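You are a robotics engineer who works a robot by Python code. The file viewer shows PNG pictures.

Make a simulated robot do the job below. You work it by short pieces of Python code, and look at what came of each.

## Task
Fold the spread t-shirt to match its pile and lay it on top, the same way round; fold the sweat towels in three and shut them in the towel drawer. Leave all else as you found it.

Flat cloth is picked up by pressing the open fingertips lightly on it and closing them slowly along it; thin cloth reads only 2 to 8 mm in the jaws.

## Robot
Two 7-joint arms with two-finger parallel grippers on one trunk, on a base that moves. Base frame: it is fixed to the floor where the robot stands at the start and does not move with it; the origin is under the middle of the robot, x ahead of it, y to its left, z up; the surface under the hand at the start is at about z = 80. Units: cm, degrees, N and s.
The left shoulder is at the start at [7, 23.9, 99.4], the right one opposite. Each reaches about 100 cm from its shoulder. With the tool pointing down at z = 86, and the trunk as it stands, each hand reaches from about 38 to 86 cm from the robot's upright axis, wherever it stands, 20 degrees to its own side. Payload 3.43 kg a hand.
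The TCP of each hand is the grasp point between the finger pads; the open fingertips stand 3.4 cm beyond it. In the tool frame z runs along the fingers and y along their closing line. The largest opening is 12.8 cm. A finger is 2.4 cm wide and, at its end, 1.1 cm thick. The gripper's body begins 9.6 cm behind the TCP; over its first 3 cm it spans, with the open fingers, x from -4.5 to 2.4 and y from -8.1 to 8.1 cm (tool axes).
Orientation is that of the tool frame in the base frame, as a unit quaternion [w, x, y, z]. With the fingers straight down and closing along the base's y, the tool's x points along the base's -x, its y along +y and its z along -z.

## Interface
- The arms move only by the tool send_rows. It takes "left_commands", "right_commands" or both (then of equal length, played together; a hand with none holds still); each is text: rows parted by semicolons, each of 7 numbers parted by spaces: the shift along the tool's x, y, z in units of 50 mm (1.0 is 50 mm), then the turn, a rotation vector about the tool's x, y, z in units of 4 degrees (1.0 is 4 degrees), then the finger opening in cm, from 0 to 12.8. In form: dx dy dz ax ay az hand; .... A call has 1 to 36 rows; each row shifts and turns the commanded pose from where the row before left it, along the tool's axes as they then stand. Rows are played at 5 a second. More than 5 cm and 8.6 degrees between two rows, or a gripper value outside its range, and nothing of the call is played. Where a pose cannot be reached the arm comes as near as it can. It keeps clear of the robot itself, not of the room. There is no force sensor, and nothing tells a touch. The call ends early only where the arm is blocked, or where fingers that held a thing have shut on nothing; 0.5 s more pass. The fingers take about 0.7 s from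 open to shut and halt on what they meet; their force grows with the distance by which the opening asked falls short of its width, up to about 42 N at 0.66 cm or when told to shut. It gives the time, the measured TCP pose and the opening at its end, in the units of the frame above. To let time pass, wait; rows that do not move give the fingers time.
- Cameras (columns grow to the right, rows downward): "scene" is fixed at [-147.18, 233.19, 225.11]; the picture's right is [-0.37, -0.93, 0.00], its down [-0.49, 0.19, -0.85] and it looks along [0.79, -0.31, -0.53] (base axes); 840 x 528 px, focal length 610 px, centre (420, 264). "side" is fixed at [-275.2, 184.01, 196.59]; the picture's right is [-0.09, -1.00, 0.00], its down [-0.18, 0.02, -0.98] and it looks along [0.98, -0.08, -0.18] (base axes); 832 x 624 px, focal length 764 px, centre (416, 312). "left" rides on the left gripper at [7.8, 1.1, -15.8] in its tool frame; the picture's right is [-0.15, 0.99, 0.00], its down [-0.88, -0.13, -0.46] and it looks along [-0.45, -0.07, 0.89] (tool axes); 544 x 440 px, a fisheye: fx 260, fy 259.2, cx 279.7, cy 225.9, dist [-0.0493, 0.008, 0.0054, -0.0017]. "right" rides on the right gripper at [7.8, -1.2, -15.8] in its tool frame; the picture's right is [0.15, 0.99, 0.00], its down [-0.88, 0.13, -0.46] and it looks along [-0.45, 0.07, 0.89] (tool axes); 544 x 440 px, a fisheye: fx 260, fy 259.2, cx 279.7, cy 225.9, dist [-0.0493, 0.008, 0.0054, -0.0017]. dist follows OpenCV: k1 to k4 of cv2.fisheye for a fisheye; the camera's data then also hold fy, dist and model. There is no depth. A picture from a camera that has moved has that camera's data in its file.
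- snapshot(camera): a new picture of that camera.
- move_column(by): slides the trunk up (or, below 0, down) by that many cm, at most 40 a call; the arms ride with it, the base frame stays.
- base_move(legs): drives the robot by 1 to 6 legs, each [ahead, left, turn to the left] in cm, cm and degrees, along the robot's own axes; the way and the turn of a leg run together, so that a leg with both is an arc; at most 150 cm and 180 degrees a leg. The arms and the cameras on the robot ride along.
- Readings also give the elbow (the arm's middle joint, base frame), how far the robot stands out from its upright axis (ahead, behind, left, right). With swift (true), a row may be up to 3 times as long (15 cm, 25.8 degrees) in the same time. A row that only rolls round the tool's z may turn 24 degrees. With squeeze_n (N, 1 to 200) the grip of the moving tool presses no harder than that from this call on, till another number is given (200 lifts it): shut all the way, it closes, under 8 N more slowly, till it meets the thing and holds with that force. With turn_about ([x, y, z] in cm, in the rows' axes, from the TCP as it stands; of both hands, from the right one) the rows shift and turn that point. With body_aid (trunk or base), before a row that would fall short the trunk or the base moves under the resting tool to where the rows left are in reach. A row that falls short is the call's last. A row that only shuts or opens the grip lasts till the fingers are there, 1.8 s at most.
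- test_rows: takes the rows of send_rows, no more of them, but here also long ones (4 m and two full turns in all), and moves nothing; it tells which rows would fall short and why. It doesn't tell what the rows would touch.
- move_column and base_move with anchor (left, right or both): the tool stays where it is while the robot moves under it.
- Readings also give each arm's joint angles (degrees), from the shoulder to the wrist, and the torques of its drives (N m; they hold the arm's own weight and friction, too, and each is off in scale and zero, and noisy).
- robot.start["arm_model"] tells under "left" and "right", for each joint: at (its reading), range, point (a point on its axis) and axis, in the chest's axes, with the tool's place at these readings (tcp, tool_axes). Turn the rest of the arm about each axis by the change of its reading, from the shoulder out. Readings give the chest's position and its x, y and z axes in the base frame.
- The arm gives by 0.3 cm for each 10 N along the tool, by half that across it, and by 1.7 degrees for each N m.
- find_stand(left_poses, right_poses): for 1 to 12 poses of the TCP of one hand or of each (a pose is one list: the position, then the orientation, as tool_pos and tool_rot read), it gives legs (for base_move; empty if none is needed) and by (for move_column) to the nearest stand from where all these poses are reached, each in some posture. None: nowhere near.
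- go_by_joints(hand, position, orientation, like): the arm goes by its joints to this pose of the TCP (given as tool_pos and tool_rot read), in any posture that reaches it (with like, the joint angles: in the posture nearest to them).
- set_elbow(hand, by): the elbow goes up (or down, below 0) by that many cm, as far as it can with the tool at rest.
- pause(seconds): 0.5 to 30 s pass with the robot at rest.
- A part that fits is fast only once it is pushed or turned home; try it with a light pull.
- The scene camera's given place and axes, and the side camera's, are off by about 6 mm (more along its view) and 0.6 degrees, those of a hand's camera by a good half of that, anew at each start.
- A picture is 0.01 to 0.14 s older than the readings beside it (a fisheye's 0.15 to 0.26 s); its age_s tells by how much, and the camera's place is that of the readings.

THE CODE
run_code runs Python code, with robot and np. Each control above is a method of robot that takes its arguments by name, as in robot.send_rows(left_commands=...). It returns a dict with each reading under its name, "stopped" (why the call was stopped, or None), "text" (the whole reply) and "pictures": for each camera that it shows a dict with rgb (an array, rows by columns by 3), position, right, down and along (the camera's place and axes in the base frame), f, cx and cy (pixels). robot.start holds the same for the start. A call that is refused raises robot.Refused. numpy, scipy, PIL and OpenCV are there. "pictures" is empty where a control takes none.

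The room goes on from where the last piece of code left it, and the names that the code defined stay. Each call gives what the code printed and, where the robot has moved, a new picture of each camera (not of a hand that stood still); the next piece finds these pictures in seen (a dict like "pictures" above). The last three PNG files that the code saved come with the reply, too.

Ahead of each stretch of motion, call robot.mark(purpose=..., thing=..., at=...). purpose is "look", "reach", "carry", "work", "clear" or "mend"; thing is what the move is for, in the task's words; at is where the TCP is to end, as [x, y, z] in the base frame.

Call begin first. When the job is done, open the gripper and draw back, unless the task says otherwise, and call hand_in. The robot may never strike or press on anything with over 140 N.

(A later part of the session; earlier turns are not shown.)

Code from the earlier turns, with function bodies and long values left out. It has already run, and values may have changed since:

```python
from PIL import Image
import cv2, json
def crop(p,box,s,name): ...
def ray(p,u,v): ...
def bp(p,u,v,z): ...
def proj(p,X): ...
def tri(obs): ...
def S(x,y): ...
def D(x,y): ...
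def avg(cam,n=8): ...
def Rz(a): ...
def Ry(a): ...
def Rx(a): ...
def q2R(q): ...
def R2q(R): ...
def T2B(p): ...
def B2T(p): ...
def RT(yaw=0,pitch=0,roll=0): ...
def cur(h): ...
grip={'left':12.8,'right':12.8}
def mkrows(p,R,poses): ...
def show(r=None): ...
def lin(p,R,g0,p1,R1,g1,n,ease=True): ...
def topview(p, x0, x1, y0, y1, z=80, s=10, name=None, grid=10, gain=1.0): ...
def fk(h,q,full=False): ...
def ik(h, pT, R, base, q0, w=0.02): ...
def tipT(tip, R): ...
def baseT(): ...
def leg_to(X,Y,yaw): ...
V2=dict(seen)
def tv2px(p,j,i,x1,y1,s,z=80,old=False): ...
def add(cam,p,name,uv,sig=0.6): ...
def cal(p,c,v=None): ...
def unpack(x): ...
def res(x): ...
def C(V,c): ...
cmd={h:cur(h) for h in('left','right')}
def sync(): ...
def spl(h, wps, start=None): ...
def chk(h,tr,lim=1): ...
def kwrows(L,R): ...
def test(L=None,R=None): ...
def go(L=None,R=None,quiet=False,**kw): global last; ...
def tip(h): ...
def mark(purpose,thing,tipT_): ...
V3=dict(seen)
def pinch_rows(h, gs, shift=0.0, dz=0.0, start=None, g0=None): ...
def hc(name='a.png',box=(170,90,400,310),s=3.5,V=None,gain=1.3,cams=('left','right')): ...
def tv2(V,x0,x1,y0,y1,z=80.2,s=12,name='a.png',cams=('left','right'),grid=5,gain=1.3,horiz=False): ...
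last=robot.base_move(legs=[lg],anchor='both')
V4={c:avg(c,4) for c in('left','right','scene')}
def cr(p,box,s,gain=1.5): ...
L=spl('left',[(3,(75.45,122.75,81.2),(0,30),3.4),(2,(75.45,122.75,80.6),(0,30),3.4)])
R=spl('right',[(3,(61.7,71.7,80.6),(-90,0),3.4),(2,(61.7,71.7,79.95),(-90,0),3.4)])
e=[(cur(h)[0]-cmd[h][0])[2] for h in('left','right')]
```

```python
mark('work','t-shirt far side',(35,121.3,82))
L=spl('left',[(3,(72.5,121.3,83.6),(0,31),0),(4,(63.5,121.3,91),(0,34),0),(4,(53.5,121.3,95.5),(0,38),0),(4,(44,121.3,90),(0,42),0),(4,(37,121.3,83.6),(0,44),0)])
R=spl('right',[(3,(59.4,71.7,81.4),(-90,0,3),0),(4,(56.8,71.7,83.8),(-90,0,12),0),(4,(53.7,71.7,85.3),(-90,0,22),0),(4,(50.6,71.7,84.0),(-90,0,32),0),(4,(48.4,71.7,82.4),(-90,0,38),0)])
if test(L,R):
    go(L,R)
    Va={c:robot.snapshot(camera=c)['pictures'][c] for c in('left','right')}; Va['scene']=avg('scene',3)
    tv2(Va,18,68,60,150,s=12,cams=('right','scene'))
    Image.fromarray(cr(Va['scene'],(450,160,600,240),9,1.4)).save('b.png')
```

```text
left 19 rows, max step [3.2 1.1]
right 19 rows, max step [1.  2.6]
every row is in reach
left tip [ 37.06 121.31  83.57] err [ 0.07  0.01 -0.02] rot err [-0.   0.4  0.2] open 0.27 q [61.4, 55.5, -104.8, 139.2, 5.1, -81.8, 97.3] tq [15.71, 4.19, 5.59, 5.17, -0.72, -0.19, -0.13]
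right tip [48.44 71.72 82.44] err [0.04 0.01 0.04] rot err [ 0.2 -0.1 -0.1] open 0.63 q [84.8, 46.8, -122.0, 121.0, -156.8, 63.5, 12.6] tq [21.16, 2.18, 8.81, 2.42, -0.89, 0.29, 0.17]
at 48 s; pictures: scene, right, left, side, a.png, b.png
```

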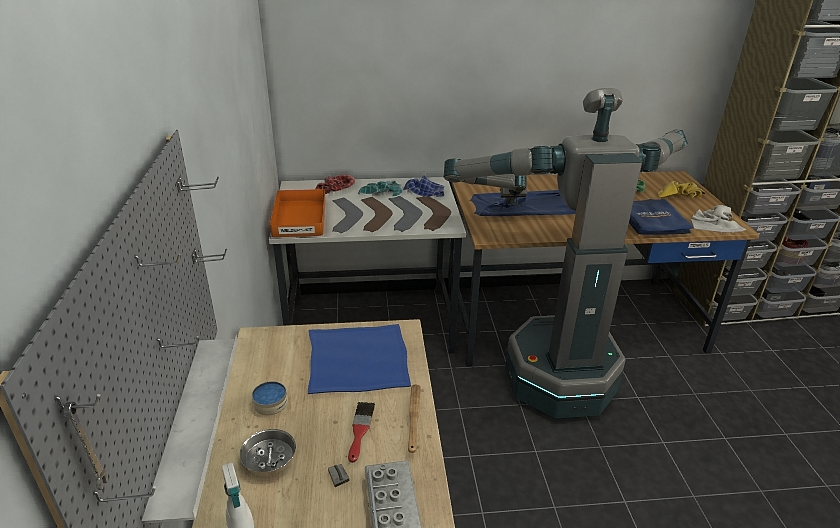

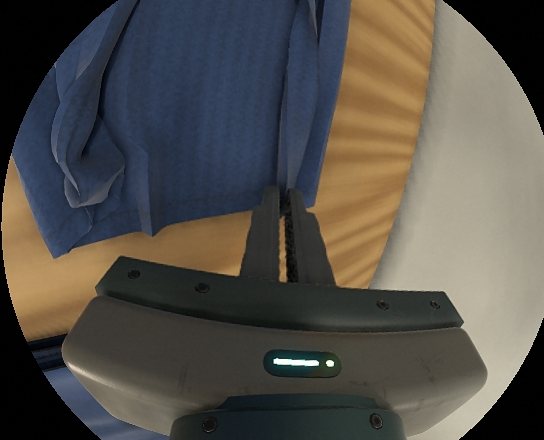

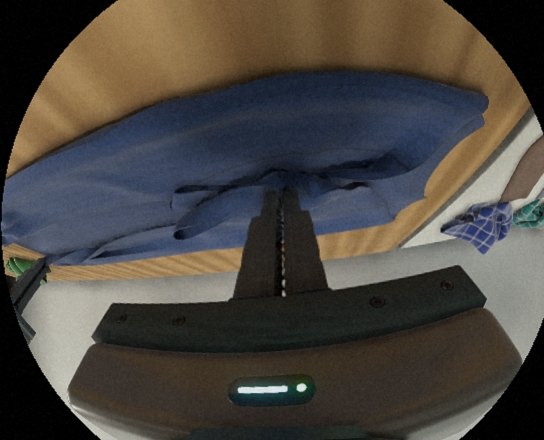

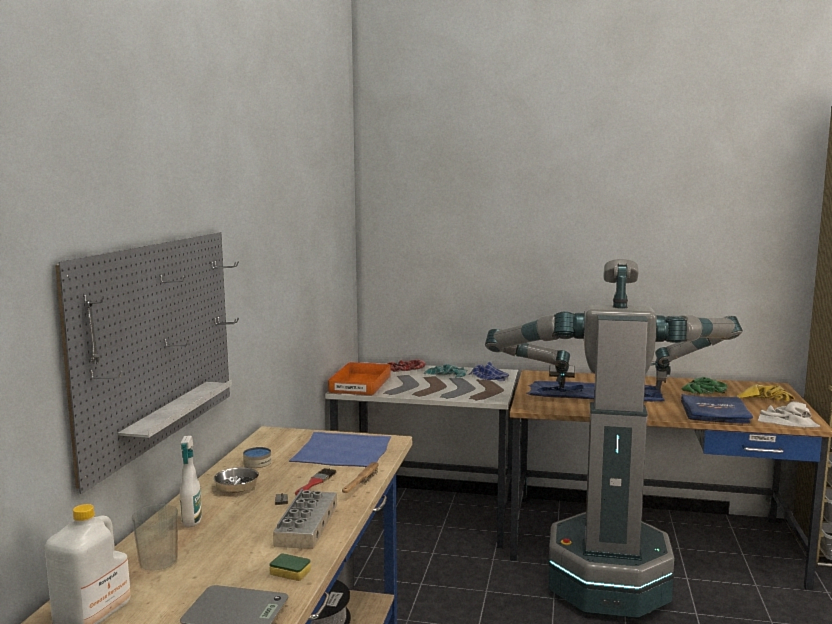

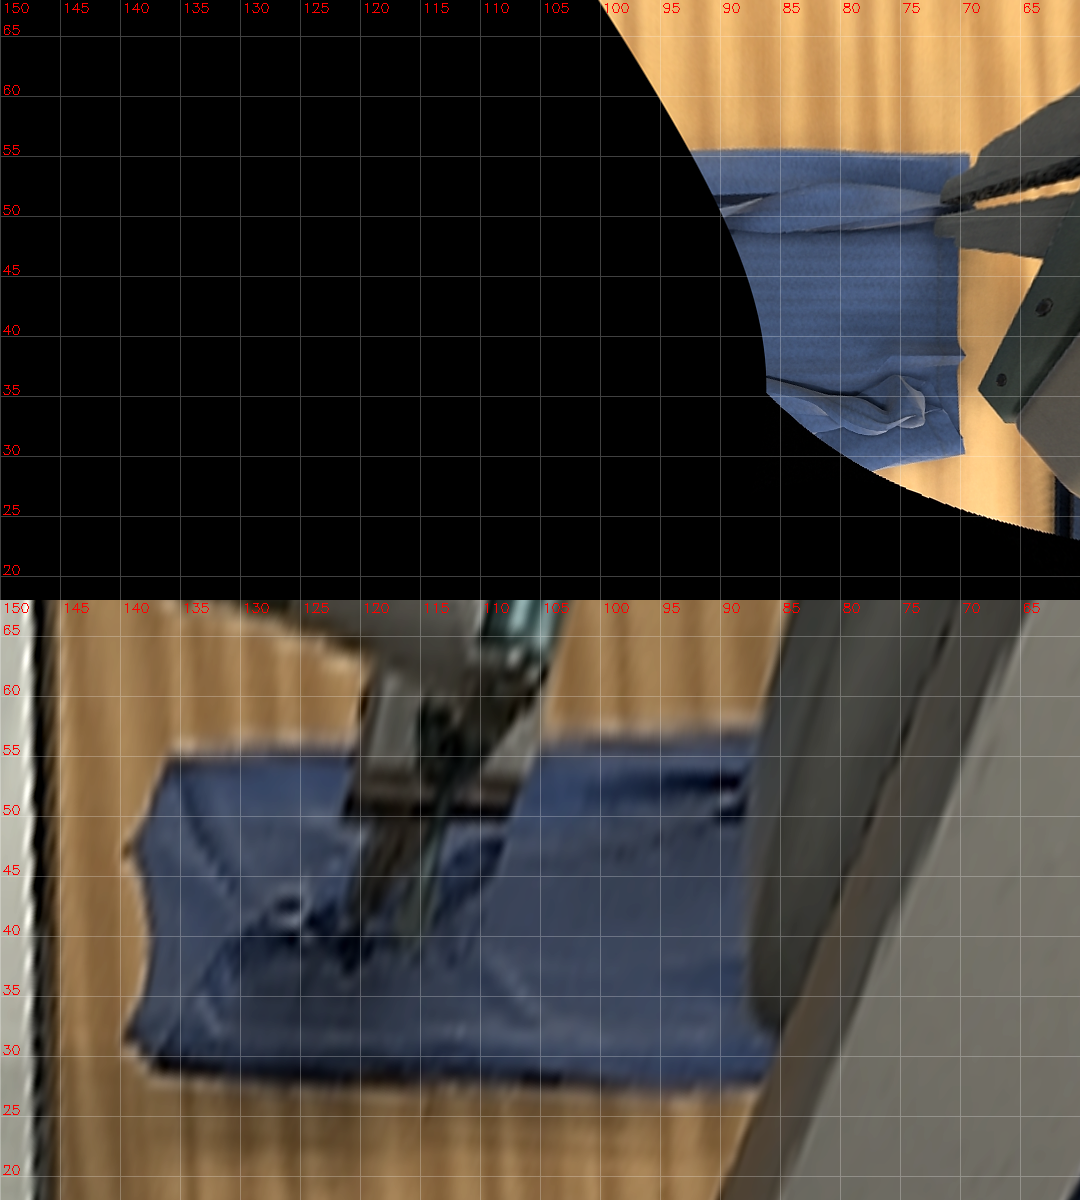

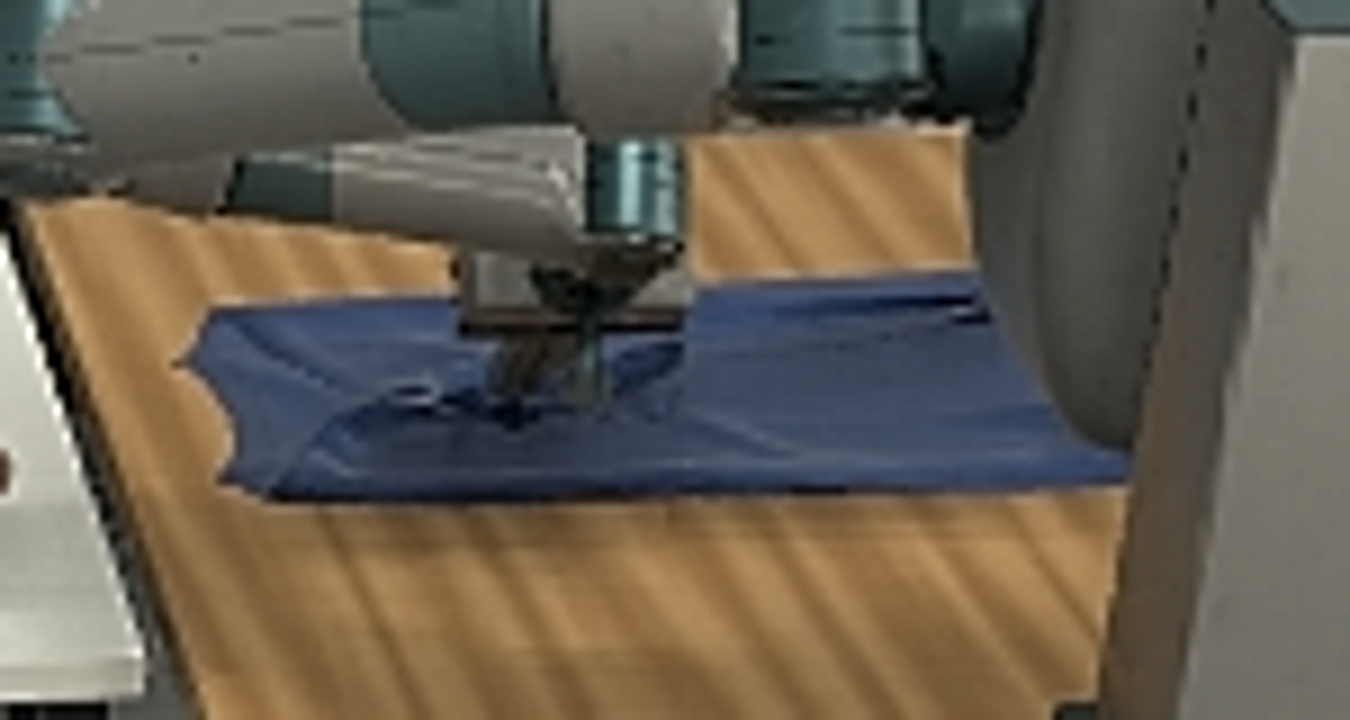

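```python
Vb=Va
L=spl('left',[(3,(35.3,121.3,82.6),(0,42),0)])
R=spl('right',[(3,(47.2,71.7,82.0),(-90,0,38),0)])
L2=spl('left',[(3,(35.3,122.2,82.7),(0,41),3.0),(3,(34.3,122.2,85.5),(0,34),3.0),(8,(38,116,100),(0,10),3.4)],start=L[-1][:2])
R2=spl('right',[(3,(47.9,71.7,82.8),(-90,0,38),2.6),(3,(45.8,71.7,85.8),(-90,0,30),2.8),(8,(38,73,94),(-90,0,0),3.4)],start=R[-1][:2])
if test(L+L2,R+R2):
    go(L,R)
    mark('clear','t-shirt far side',(38,116,100))
    go(L2,R2)
    Va={c:avg(c,3) for c in('left','right')}
    tv2(Va,18,68,60,150,z=80.6,s=12)
    Image.fromarray(cr(Vb['right'],(30,50,190,270),5,1.8)).save('b.png')
```

```text
left 17 rows, max step [2.7 3.6]
right 17 rows, max step [1.6 4.6]
every row is in reach
left tip [ 35.37 121.35  82.58] err [ 0.08  0.04 -0.02] rot err [0.  0.1 0.2] open 0.27 q [59.9, 55.7, -105.1, 140.1, 5.1, -82.5, 97.5] tq [15.77, 5.38, 5.71, 5.65, -0.52, -0.02, -0.14]
right tip [47.24 71.74 82.01] err [0.03 0.03 0.01] rot err [ 0.1 -0.1 -0.1] open 0.63 q [83.7, 47.3, -122.0, 122.6, -158.3, 64.8, 13.4] tq [21.1, 2.36, 8.94, 2.71, -0.71, 0.4, 0.1]
left tip [ 38.1  116.06  99.92] err [ 0.11  0.05 -0.08] rot err [0.1 0.  0.1] open 3.27 q [92.2, 45.5, -90.4, 127.1, 81.8, -88.6, 81.3] tq [22.88, -1.59, 8.52, -0.14, -0.35, 0.06, -0.08]
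right tip [38.03 73.05 93.99] err [ 0.04  0.04 -0.01] rot err [0.2 0.1 0. ] open 3.23 q [106.7, 45.3, -119.5, 119.5, -88.1, 69.1, -18.4] tq [22.15, -1.69, 10.0, -0.67, -0.08, 0.29, 0.11]
at 53 s; pictures: scene, right, left, side, a.png, b.png
```

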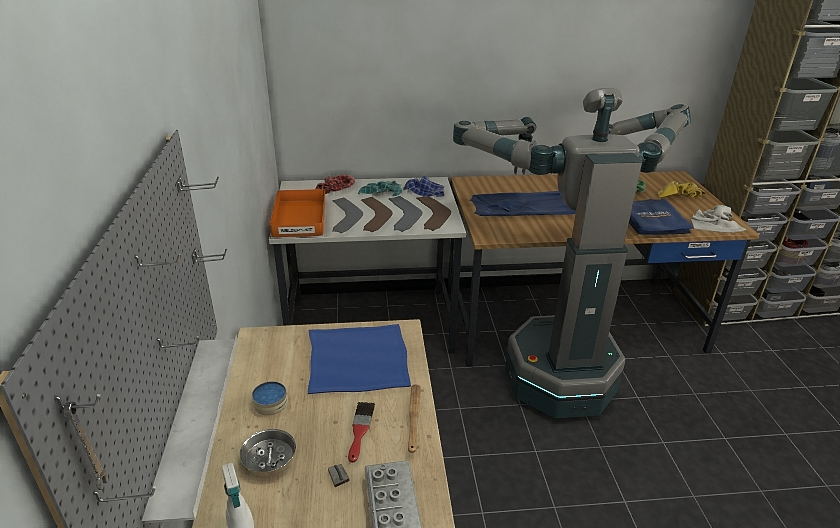

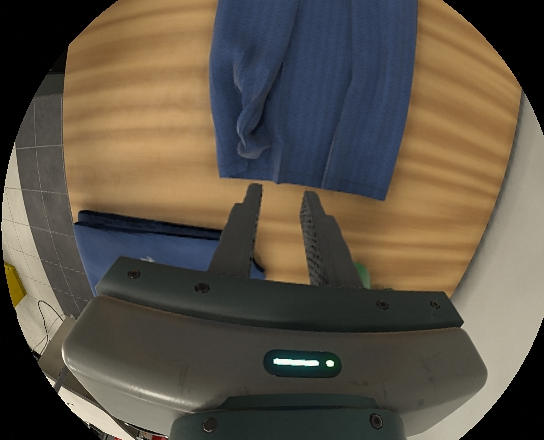

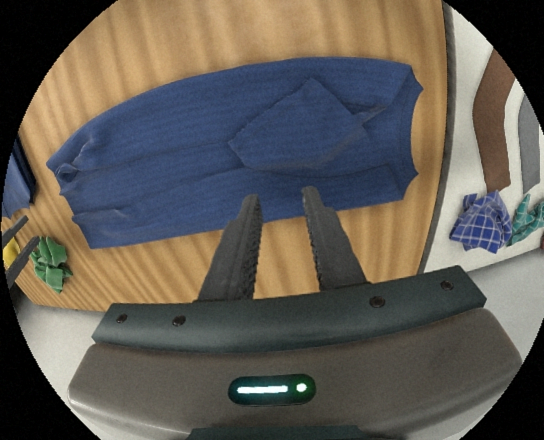

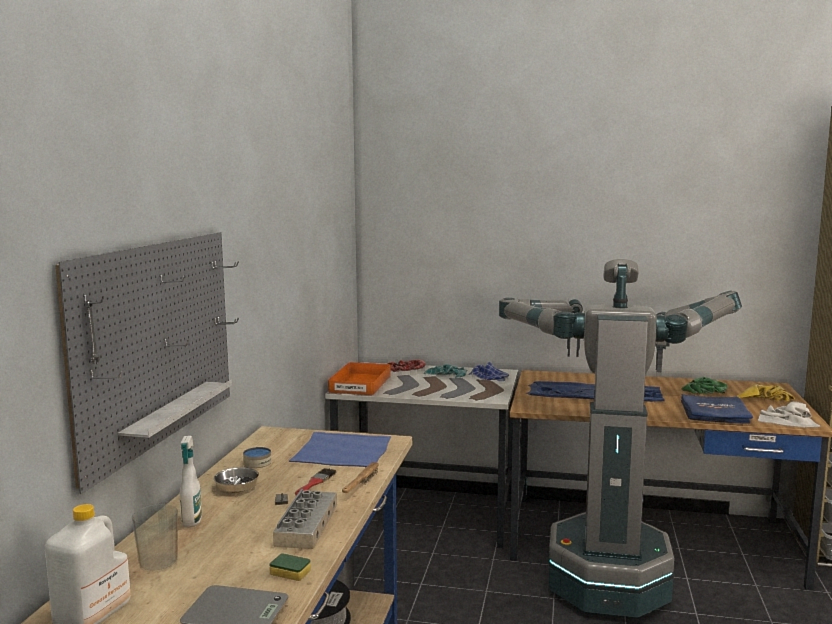

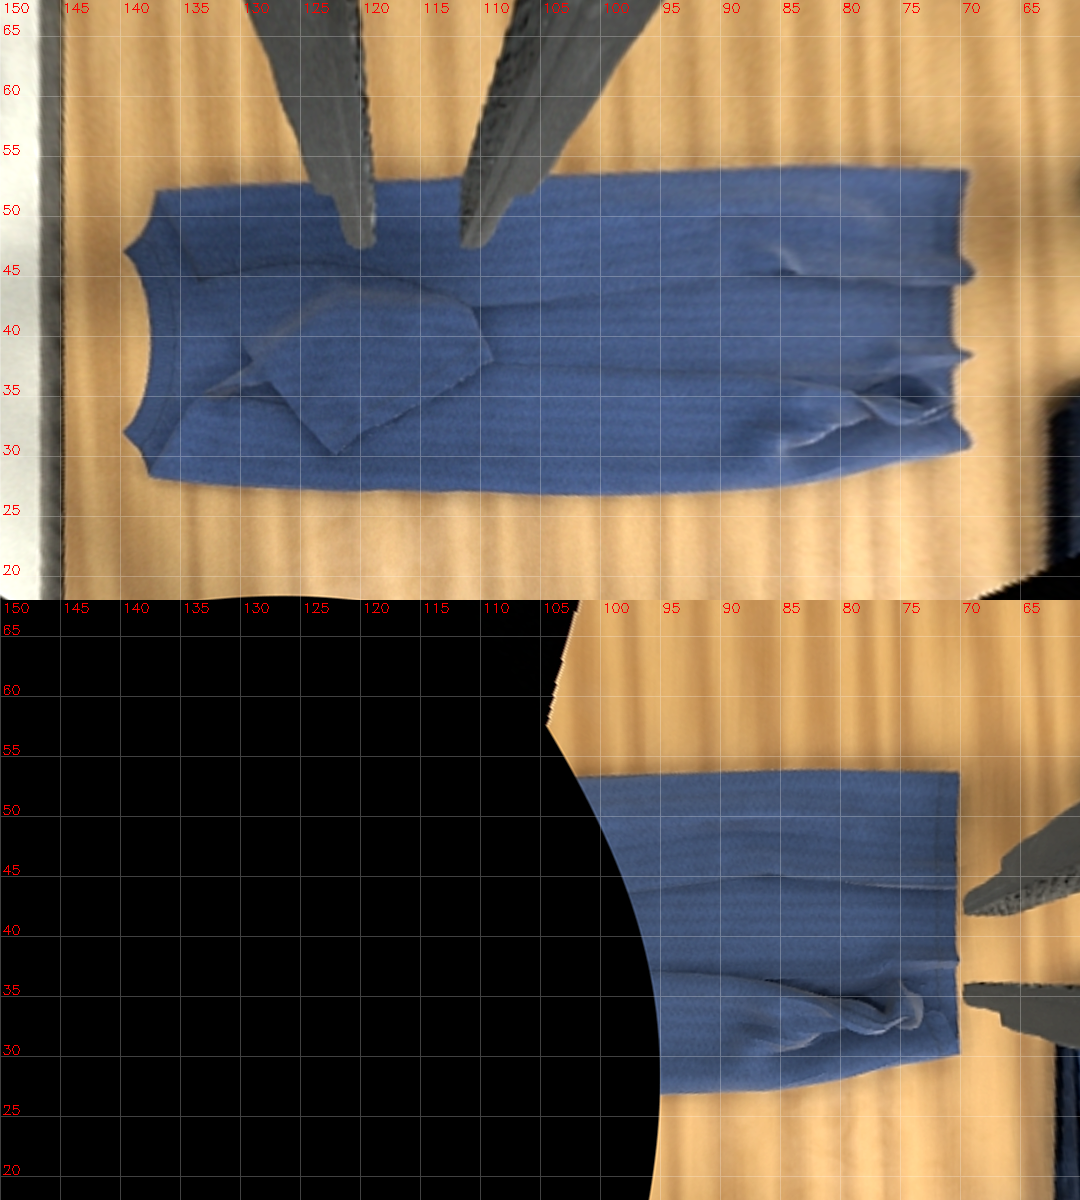

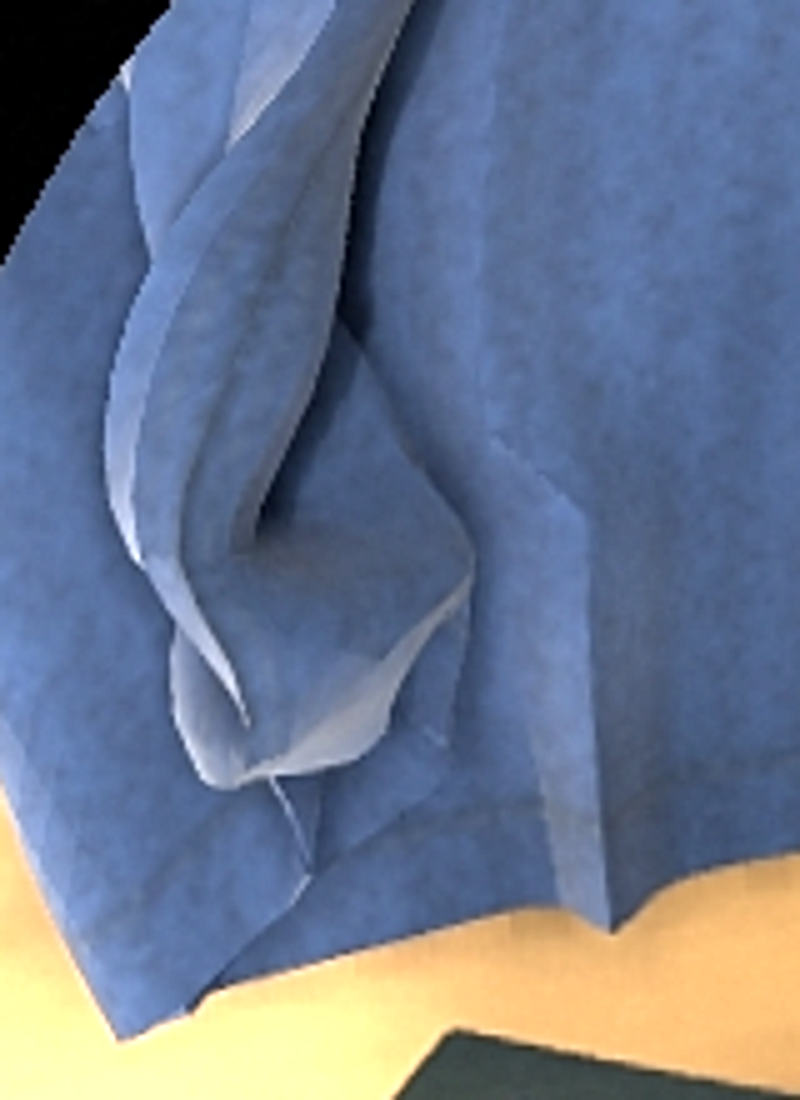

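```python
V5=Va
def zoomgrid(p,box,s,gain=1.5,step=10):
    im=cr(p,box,s,gain).copy()
    for u in range(int(np.ceil(box[0]/step)*step),box[2],step):
        j=int((u+0.5-box[0])*s); cv2.line(im,(j,0),(j,8),(255,0,0),1); cv2.putText(im,str(u),(j+2,20),0,0.4,(255,0,0),1)
    for v in range(int(np.ceil(box[1]/step)*step),box[3],step):
        i=int((v+0.5-box[1])*s); cv2.line(im,(0,i),(8,i),(255,0,0),1); cv2.putText(im,str(v),(10,i+4),0,0.4,(255,0,0),1)
    return im
def zp(box,s,j,i): return (box[0]+j/s-0.5,box[1]+i/s-0.5)
Image.fromarray(zoomgrid(V5['right'],(205,60,305,195),8,1.8)).save('a.png')
Image.fromarray(zoomgrid(V5['left'],(35,130,115,215),10,1.8)).save('b.png')
```

```text
at 53 s; pictures: a.png, b.png
```

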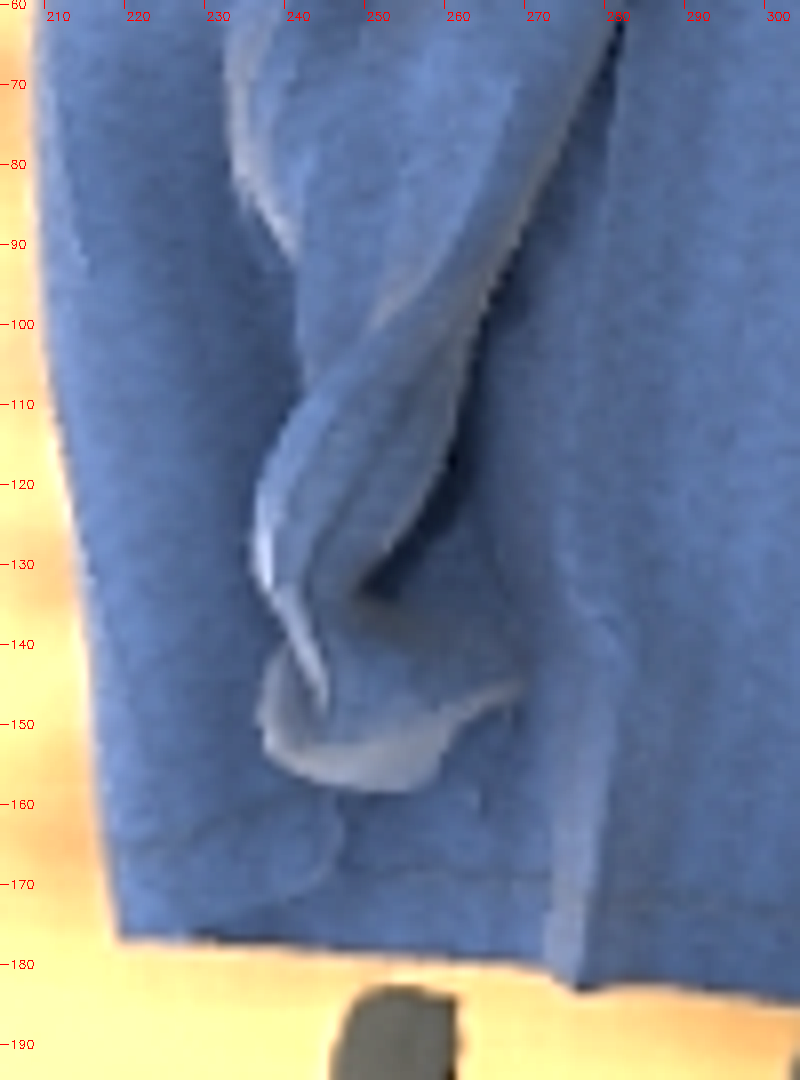

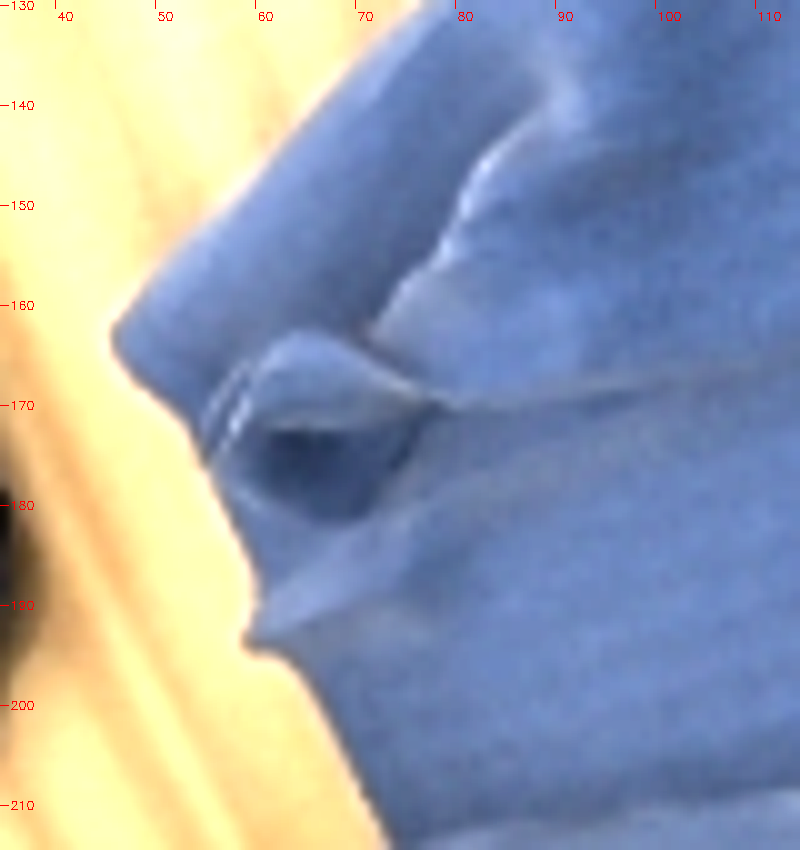

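```python
b1=(30,50);b2=(205,60)
for a,b in [((250,727),(327,712)),((140,560),(268,590)),((215,780),(270,760)),((470,570),(525,683)),((120,1038),(120,940)),((612,930),(578,992))]:
    X,r=tri([(C(Vb,'right'),*zp(b1,5,*a)),(C(V5,'right'),*zp(b2,8,*b))]);print(B2T(X).round(1),np.round(r,2))
show()
```

```text
[33.8 74.9 83.7] [0.09 0.09]
[32.1 76.2 80.1] [0.02 0.02]
[32.8 73.6 81.3] [0.19 0.19]
[36.5 75.5 81.4] [0.16 0.16]
[30.4 70.1 80.8] [0.09 0.09]
[38.  70.6 81.9] [0.09 0.09]
left T [ 37.52 116.05 103.27] ypr [ 0.1 10.   0.1] open 3.27 q [92.2, 45.5, -90.4, 127.1, 81.8, -88.6, 81.3] elbT [ 24. 149. 127.]
right T [38.04 73.04 97.39] ypr [-90.   -0.1  -0.2] open 3.23 q [106.7, 45.3, -119.5, 119.5, -88.1, 69.1, -18.4] elbT [ 25.  44. 133.]
t 53.2 stopped None baseT [-14.2  96.4] 0.5 chest z 125.35
at 53 s; pictures: none, as the robot has not moved
```

```python
im=topview(C(V3,'left'),-70,15,55,165,27,8,grid=10,gain=1.5); Image.fromarray(im).save('a.png')
for n,uv in dict(legFL=(472,366),legW=(453,352),legFR=(708,352)).items(): print(n,B2T(bp(cal(V2['scene'],'scene'),*uv,0)).round(1))
L=spl('left',[(8,(49,88,93),(0,16),3.6),(6,(52.6,72.7,83),(0,20),3.6),(2,(52.6,72.7,80.5),(0,20),3.6),(8,(52.3,90,98),(0,15,-8),0),(6,(52,105,109),(0,12,-15),0)])
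R=spl('right',[(14,(31.5,72.7,83.5),(0,20),3.6),(2,(31.5,72.7,80.5),(0,20),3.6),(8,(30.5,90,98),(0,15,-8),0),(6,(30,105,109),(0,12,-15),0)])
test(L,R)
ql=last['left_joint angles'];qr=list(last['right_joint angles']);qr[6]-=90
for b in[(-14,106,15),(-18,108,15),(-22,112,10),(-22,112,20),(-26,116,10)]:
    o=[]
    for h,q,p,ori in[('left',ql,(51,134,83),(0,10,-32)),('right',qr,(30,134,83),(0,10,-32)),('left',ql,(52,105,109),(0,12,-15)),('right',qr,(30,105,109),(0,12,-15)),('left',ql,(51,107,80.5),(0,10,0)),('right',qr,(28.5,107,80.5),(0,10,0))]:
        R_=RT(*ori);s,e,el=ik(h,tipT(p,R_),R_,b+(125.3,),q);o.append('%s %.1f e%d'%(h[0],e,s[3]))
    print(b,o)
```

```text
legFL [  3.3 140.6   0. ]
legW [ 16.  149.3   0. ]
legFR [4.1 2.9 0. ]
left 30 rows, max step [4.7 1.5]
right 30 rows, max step [3.8 8.7]
every row is in reach
(-14, 106, 15) ['l 0.0 e72', 'r 3.1 e64', 'l 0.0 e78', 'r 0.0 e131', 'l 0.0 e69', 'r 0.0 e132']
(-18, 108, 15) ['l 0.0 e62', 'r 1.4 e58', 'l 0.0 e65', 'r 0.0 e128', 'l 0.0 e54', 'r 0.0 e129']
(-22, 112, 10) ['l 0.0 e58', 'r 1.4 e57', 'l 0.0 e55', 'r 0.0 e123', 'l 0.0 e39', 'r 0.0 e123']
(-22, 112, 20) ['l 0.0 e40', 'r 0.0 e64', 'l 1.2 e43', 'r 0.0 e130', 'l 4.4 e45', 'r 0.0 e130']
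(-26, 116, 10) ['l 0.0 e44', 'r 0.0 e54', 'l 0.2 e27', 'r 0.0 e120', 'l 3.4 e32', 'r 0.0 e119']
at 53 s; pictures: scene, side, a.png
```

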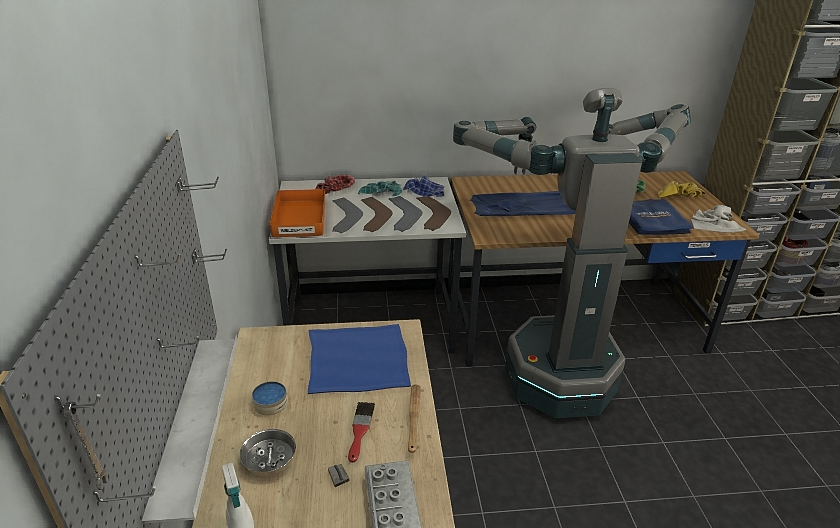

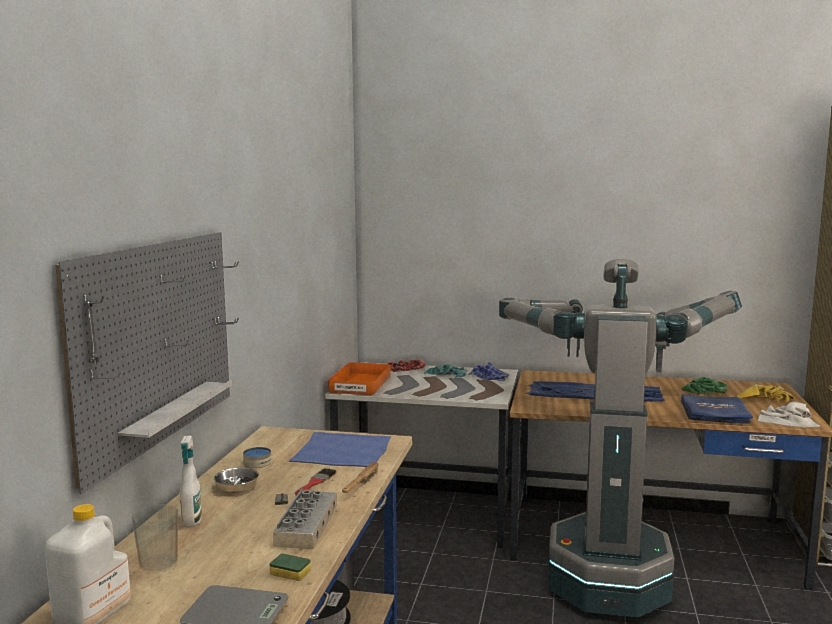

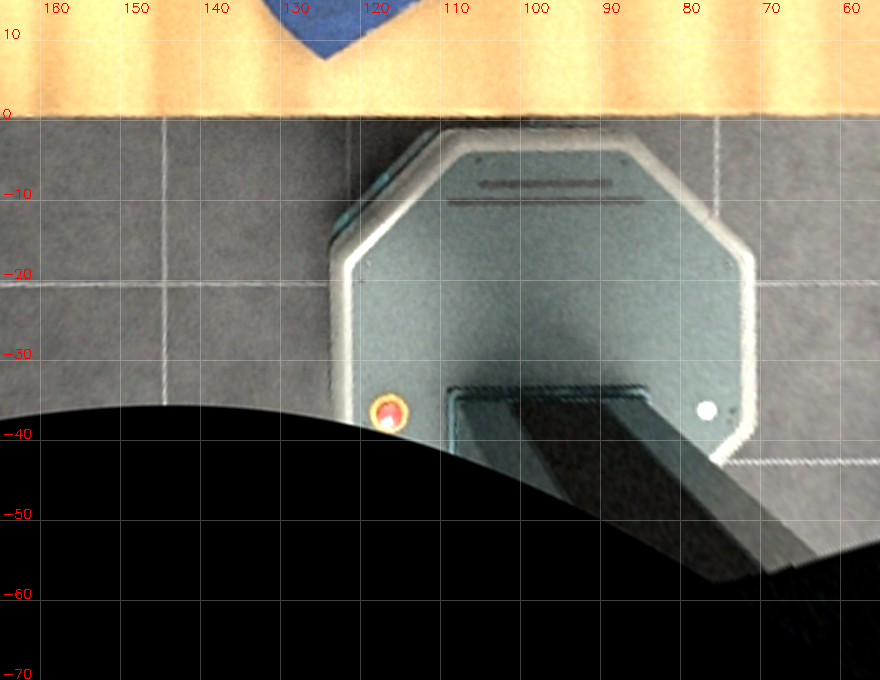

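```python
L=spl('left',[(14,(47,92,97),(-95,0,12),3.6),(12,(52.6,72.7,83),(-180,-20,0),3.6),(2,(52.6,72.7,80.5),(-180,-20,0),3.6),(4,(52.3,86,94),(-180,-16,6),0),(4,(52,98,103),(-180,-12,15),0)])
R=spl('right',[(26,(31.5,72.7,83.5),(-180,-20,0),3.6),(2,(31.5,72.7,80.5),(-180,-20,0),3.6),(4,(30.5,86,94),(-180,-16,6),0),(4,(30,98,103),(-180,-12,15),0)])
test(L,R)
ql=np.array(last['left_joint angles'],float);ql[6]-=180;qr=np.array(last['right_joint angles'],float);qr[6]+=90
for b in[(-14,106,15),(-18,109,15),(-20,112,10),(-20,111,15)]:
    o=[]
    for h,q,p,ori in[('left',ql,(51,134,83),(-180,-10,32)),('right',qr,(30,134,83),(-180,-10,32)),('left',ql,(52,105,109),(-180,-12,15)),('right',qr,(30,105,109),(-180,-12,15)),('left',ql,(51,107,80.5),(-180,0,0)),('right',qr,(28.5,107,80.5),(-180,0,0)),('left',ql,(51,115,120),(-180,0,0)),('right',qr,(28.5,115,120),(-180,0,0))]:
        R_=RT(*ori);s,e,el=ik(h,tipT(p,R_),R_,b+(125.3,),q);o.append('%s %.1f e%d w%d'%(h[0],e,s[3],s[5]))
    print(b,o)
```

```text
left 36 rows, max step [5.8 8.8]
right 36 rows, max step [5.8 4.7]
every row is in reach
(-14, 106, 15) ['l 0.0 e72 w-64', 'r 3.1 e64 w111', 'l 0.0 e78 w-80', 'r 0.0 e131 w83', 'l 0.0 e54 w-79', 'r 0.0 e126 w65', 'l 0.0 e59 w-105', 'r 0.0 e114 w78']
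(-18, 109, 15) ['l 0.0 e62 w-65', 'r 0.6 e58 w111', 'l 0.0 e64 w-80', 'r 0.0 e129 w86', 'l 0.5 e34 w-79', 'r 0.0 e123 w66', 'l 0.0 e39 w-105', 'r 0.0 e112 w83']
(-20, 112, 10) ['l 0.0 e65 w-63', 'r 1.3 e60 w111', 'l 0.0 e62 w-80', 'r 0.0 e126 w89', 'l 0.6 e28 w-78', 'r 0.0 e119 w64', 'l 0.0 e35 w-106', 'r 0.0 e109 w82']
(-20, 111, 15) ['l 0.2 e57 w-70', 'r 0.0 e58 w102', 'l 0.0 e55 w-80', 'r 0.0 e129 w86', 'l 2.7 e35 w-77', 'r 0.0 e122 w65', 'l 0.2 e23 w-103', 'r 0.0 e112 w84']
at 53 s; pictures: scene, side
```

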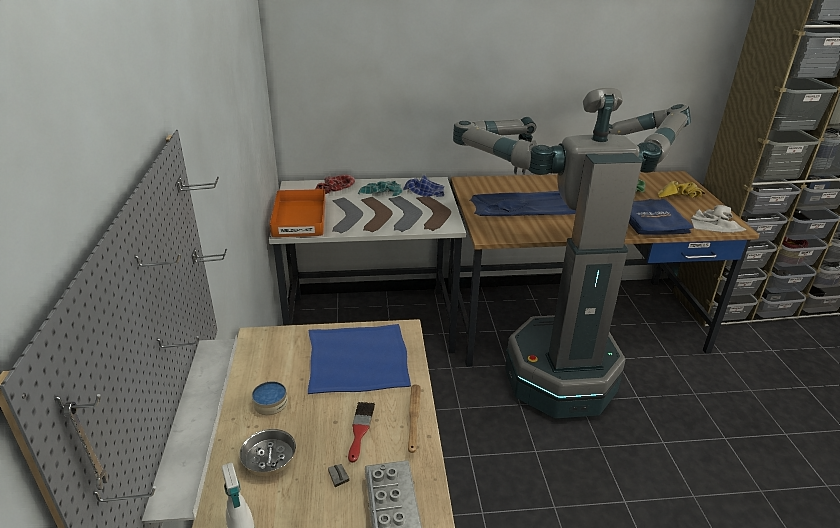

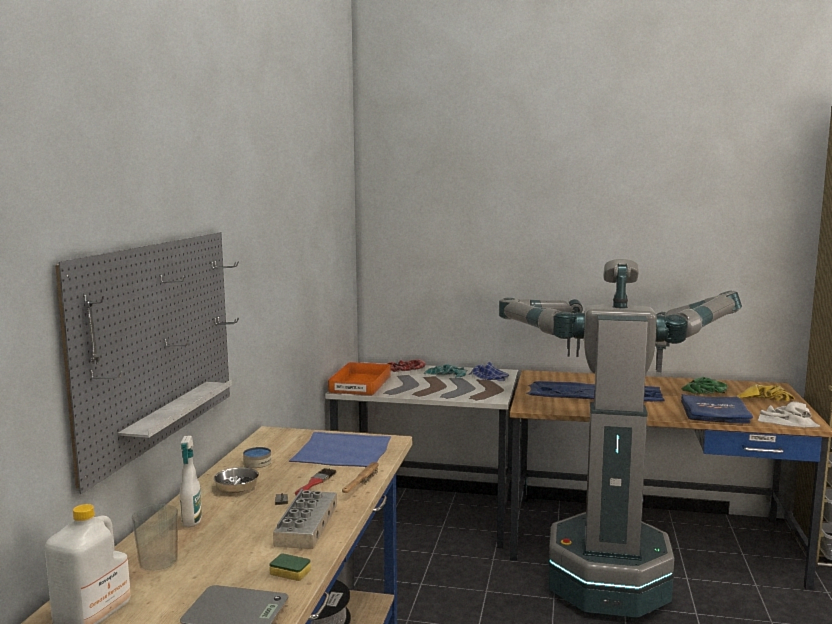

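```python
L=spl('left',[(14,(47,92,97),(-93,0,12),3.6),(13,(53.2,72.7,83.6),(-180,-20,0),3.6)])
R=spl('right',[(15,(31,72.5,90),(-145,-12,0),3.6),(12,(32.1,72.7,84.2),(-180,-20,0),3.6)])
if test(L,R):
    mark('reach','t-shirt hem',(53.2,72.7,80.5))
    go(L,R)
    Va={c:robot.snapshot(camera=c)['pictures'][c] for c in('left','right')}
    a=topview(C(Va,'left'),42,62,62,86,80.5,30,grid=2,gain=1.3); b=topview(C(Va,'right'),24,44,62,86,80.5,30,grid=2,gain=1.3)
    Image.fromarray(np.hstack([a,b])).save('a.png')
```

```text
left 27 rows, max step [2.3 8.3]
right 27 rows, max step [0.7 4.6]
every row is in reach
left tip [53.29 72.72 83.52] err [ 0.1   0.02 -0.07] rot err [0.1 0.1 0.1] open 3.57 q [81.9, -20.2, -108.1, 52.9, 72.4, -68.6, -99.8] tq [27.89, -2.77, 7.0, -1.32, -0.52, 0.11, -0.13]
right tip [32.18 72.71 84.18] err [ 0.08  0.01 -0.02] rot err [ 0.1 -0.  -0. ] open 3.53 q [83.5, 51.4, -116.2, 140.1, -138.2, 76.4, 99.7] tq [17.58, 1.46, 8.04, 3.03, -0.54, 0.31, 0.12]
at 60 s; pictures: scene, right, left, side, a.png
```

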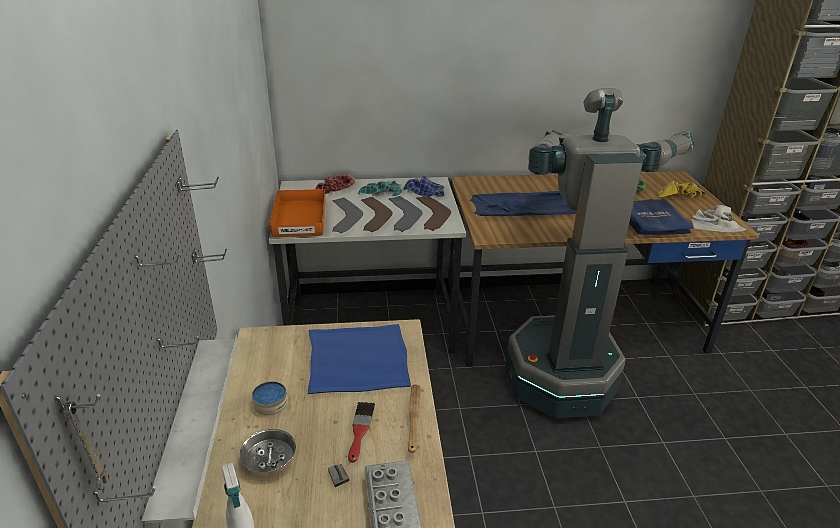

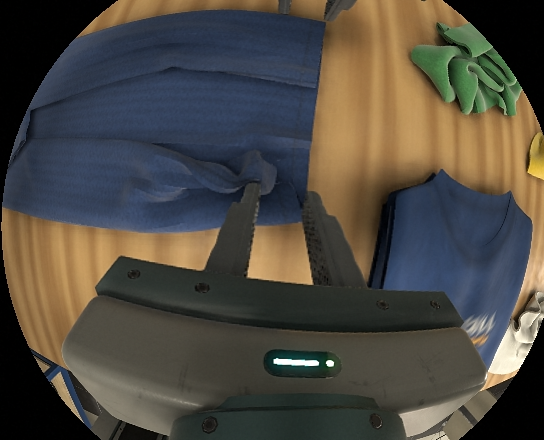

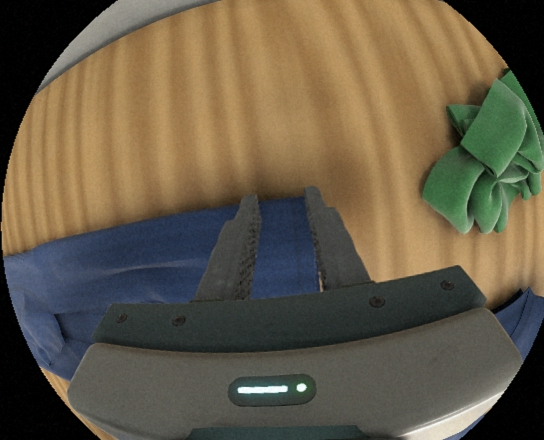

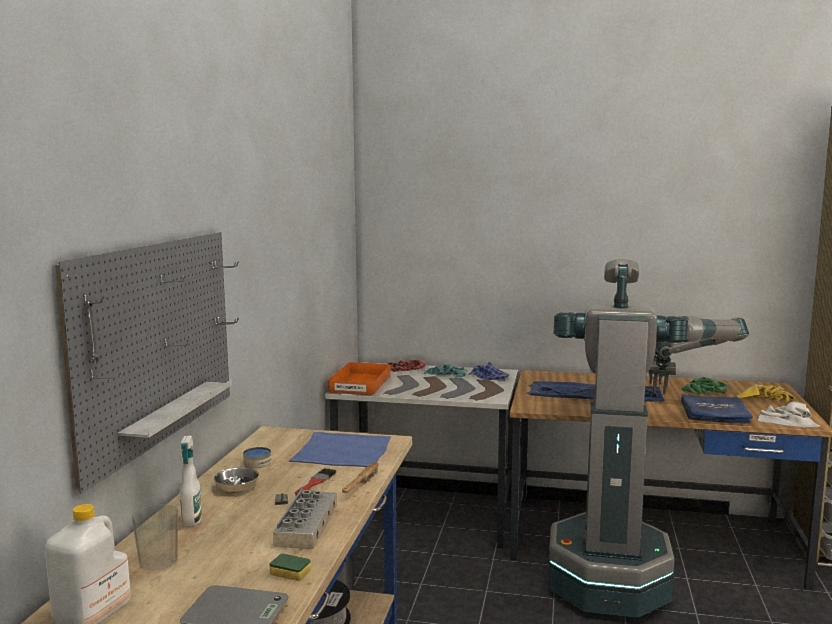

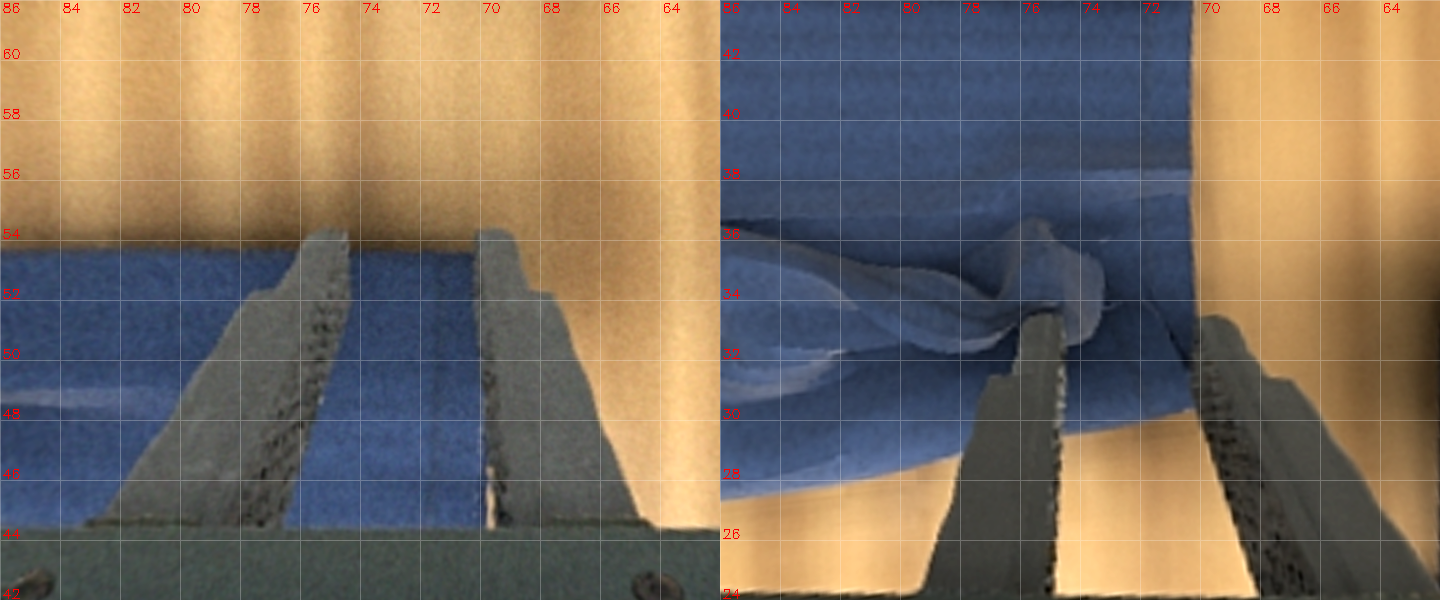

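```python
def pinch_rows(h,gs,shift=0.0,dz=0.0,start=None,g0=None):
    p,R=start or cmd[h]; g0=grip[h] if g0 is None else g0
    lag=[g0]+list(gs[:-1]); 
    return [(p+R[:,1]*shift*(g0-max(0.5*(g+l),0.7))/2+[0,0,dz*min(1,(i+1)/2)],R,g) for i,(g,l) in enumerate(zip(gs,lag))]
def press(): return [round((cur(h)[0]-cmd[h][0])[2],2) for h in('left','right')]
L=spl('left',[(3,(52.8,72.6,81.3),(-180,-20,0),3.6),(2,(52.8,72.6,80.55),(-180,-20,0),3.6)])
R=spl('right',[(3,(31.8,72.8,81.4),(-180,-20,0),3.6),(2,(31.8,72.8,80.5),(-180,-20,0),3.6)])
go(L,R);print(press())
if min(press())>0.15:
    gs=[3.1,2.6,2.1,1.6,1.2,0.6,0,0]
    go(pinch_rows('left',gs,-1),pinch_rows('right',gs,-1))
_=hc()
```

```text
left tip [52.93 72.67 80.92] err [0.12 0.07 0.37] rot err [-0.1 -0.2  0.2] open 3.57 q [79.0, -20.9, -109.2, 50.9, 70.5, -66.9, -99.7] tq [21.0, -3.85, 4.09, 0.0, 0.42, -0.26, -0.09]
right tip [31.79 72.88 80.78] err [-0.02  0.07  0.28] rot err [ 0.  -0.3 -0. ] open 3.52 q [79.2, 50.3, -117.9, 137.4, -143.6, 74.8, 101.0] tq [14.63, 2.17, 6.01, 2.38, -0.04, -0.1, 0.08]
[np.float64(0.37), np.float64(0.28)]
left tip [52.85 73.88 80.93] err [ 0.04 -0.15  0.38] rot err [-0.4 -0.1  0. ] open 0.68 q [80.5, -18.6, -110.6, 55.1, 71.1, -65.9, -97.7] tq [22.42, -1.16, 3.65, -0.31, 0.14, -0.84, -0.21]
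right tip [31.82 74.18 80.77] err [ 0.   -0.07  0.27] rot err [-0.1 -0.2 -0.1] open 0.17 q [78.6, 48.1, -116.9, 137.4, -143.2, 76.6, 102.3] tq [14.68, 1.09, 5.93, 3.18, 0.1, -0.5, 0.15]
at 63 s; pictures: scene, right, left, side, a.png
```

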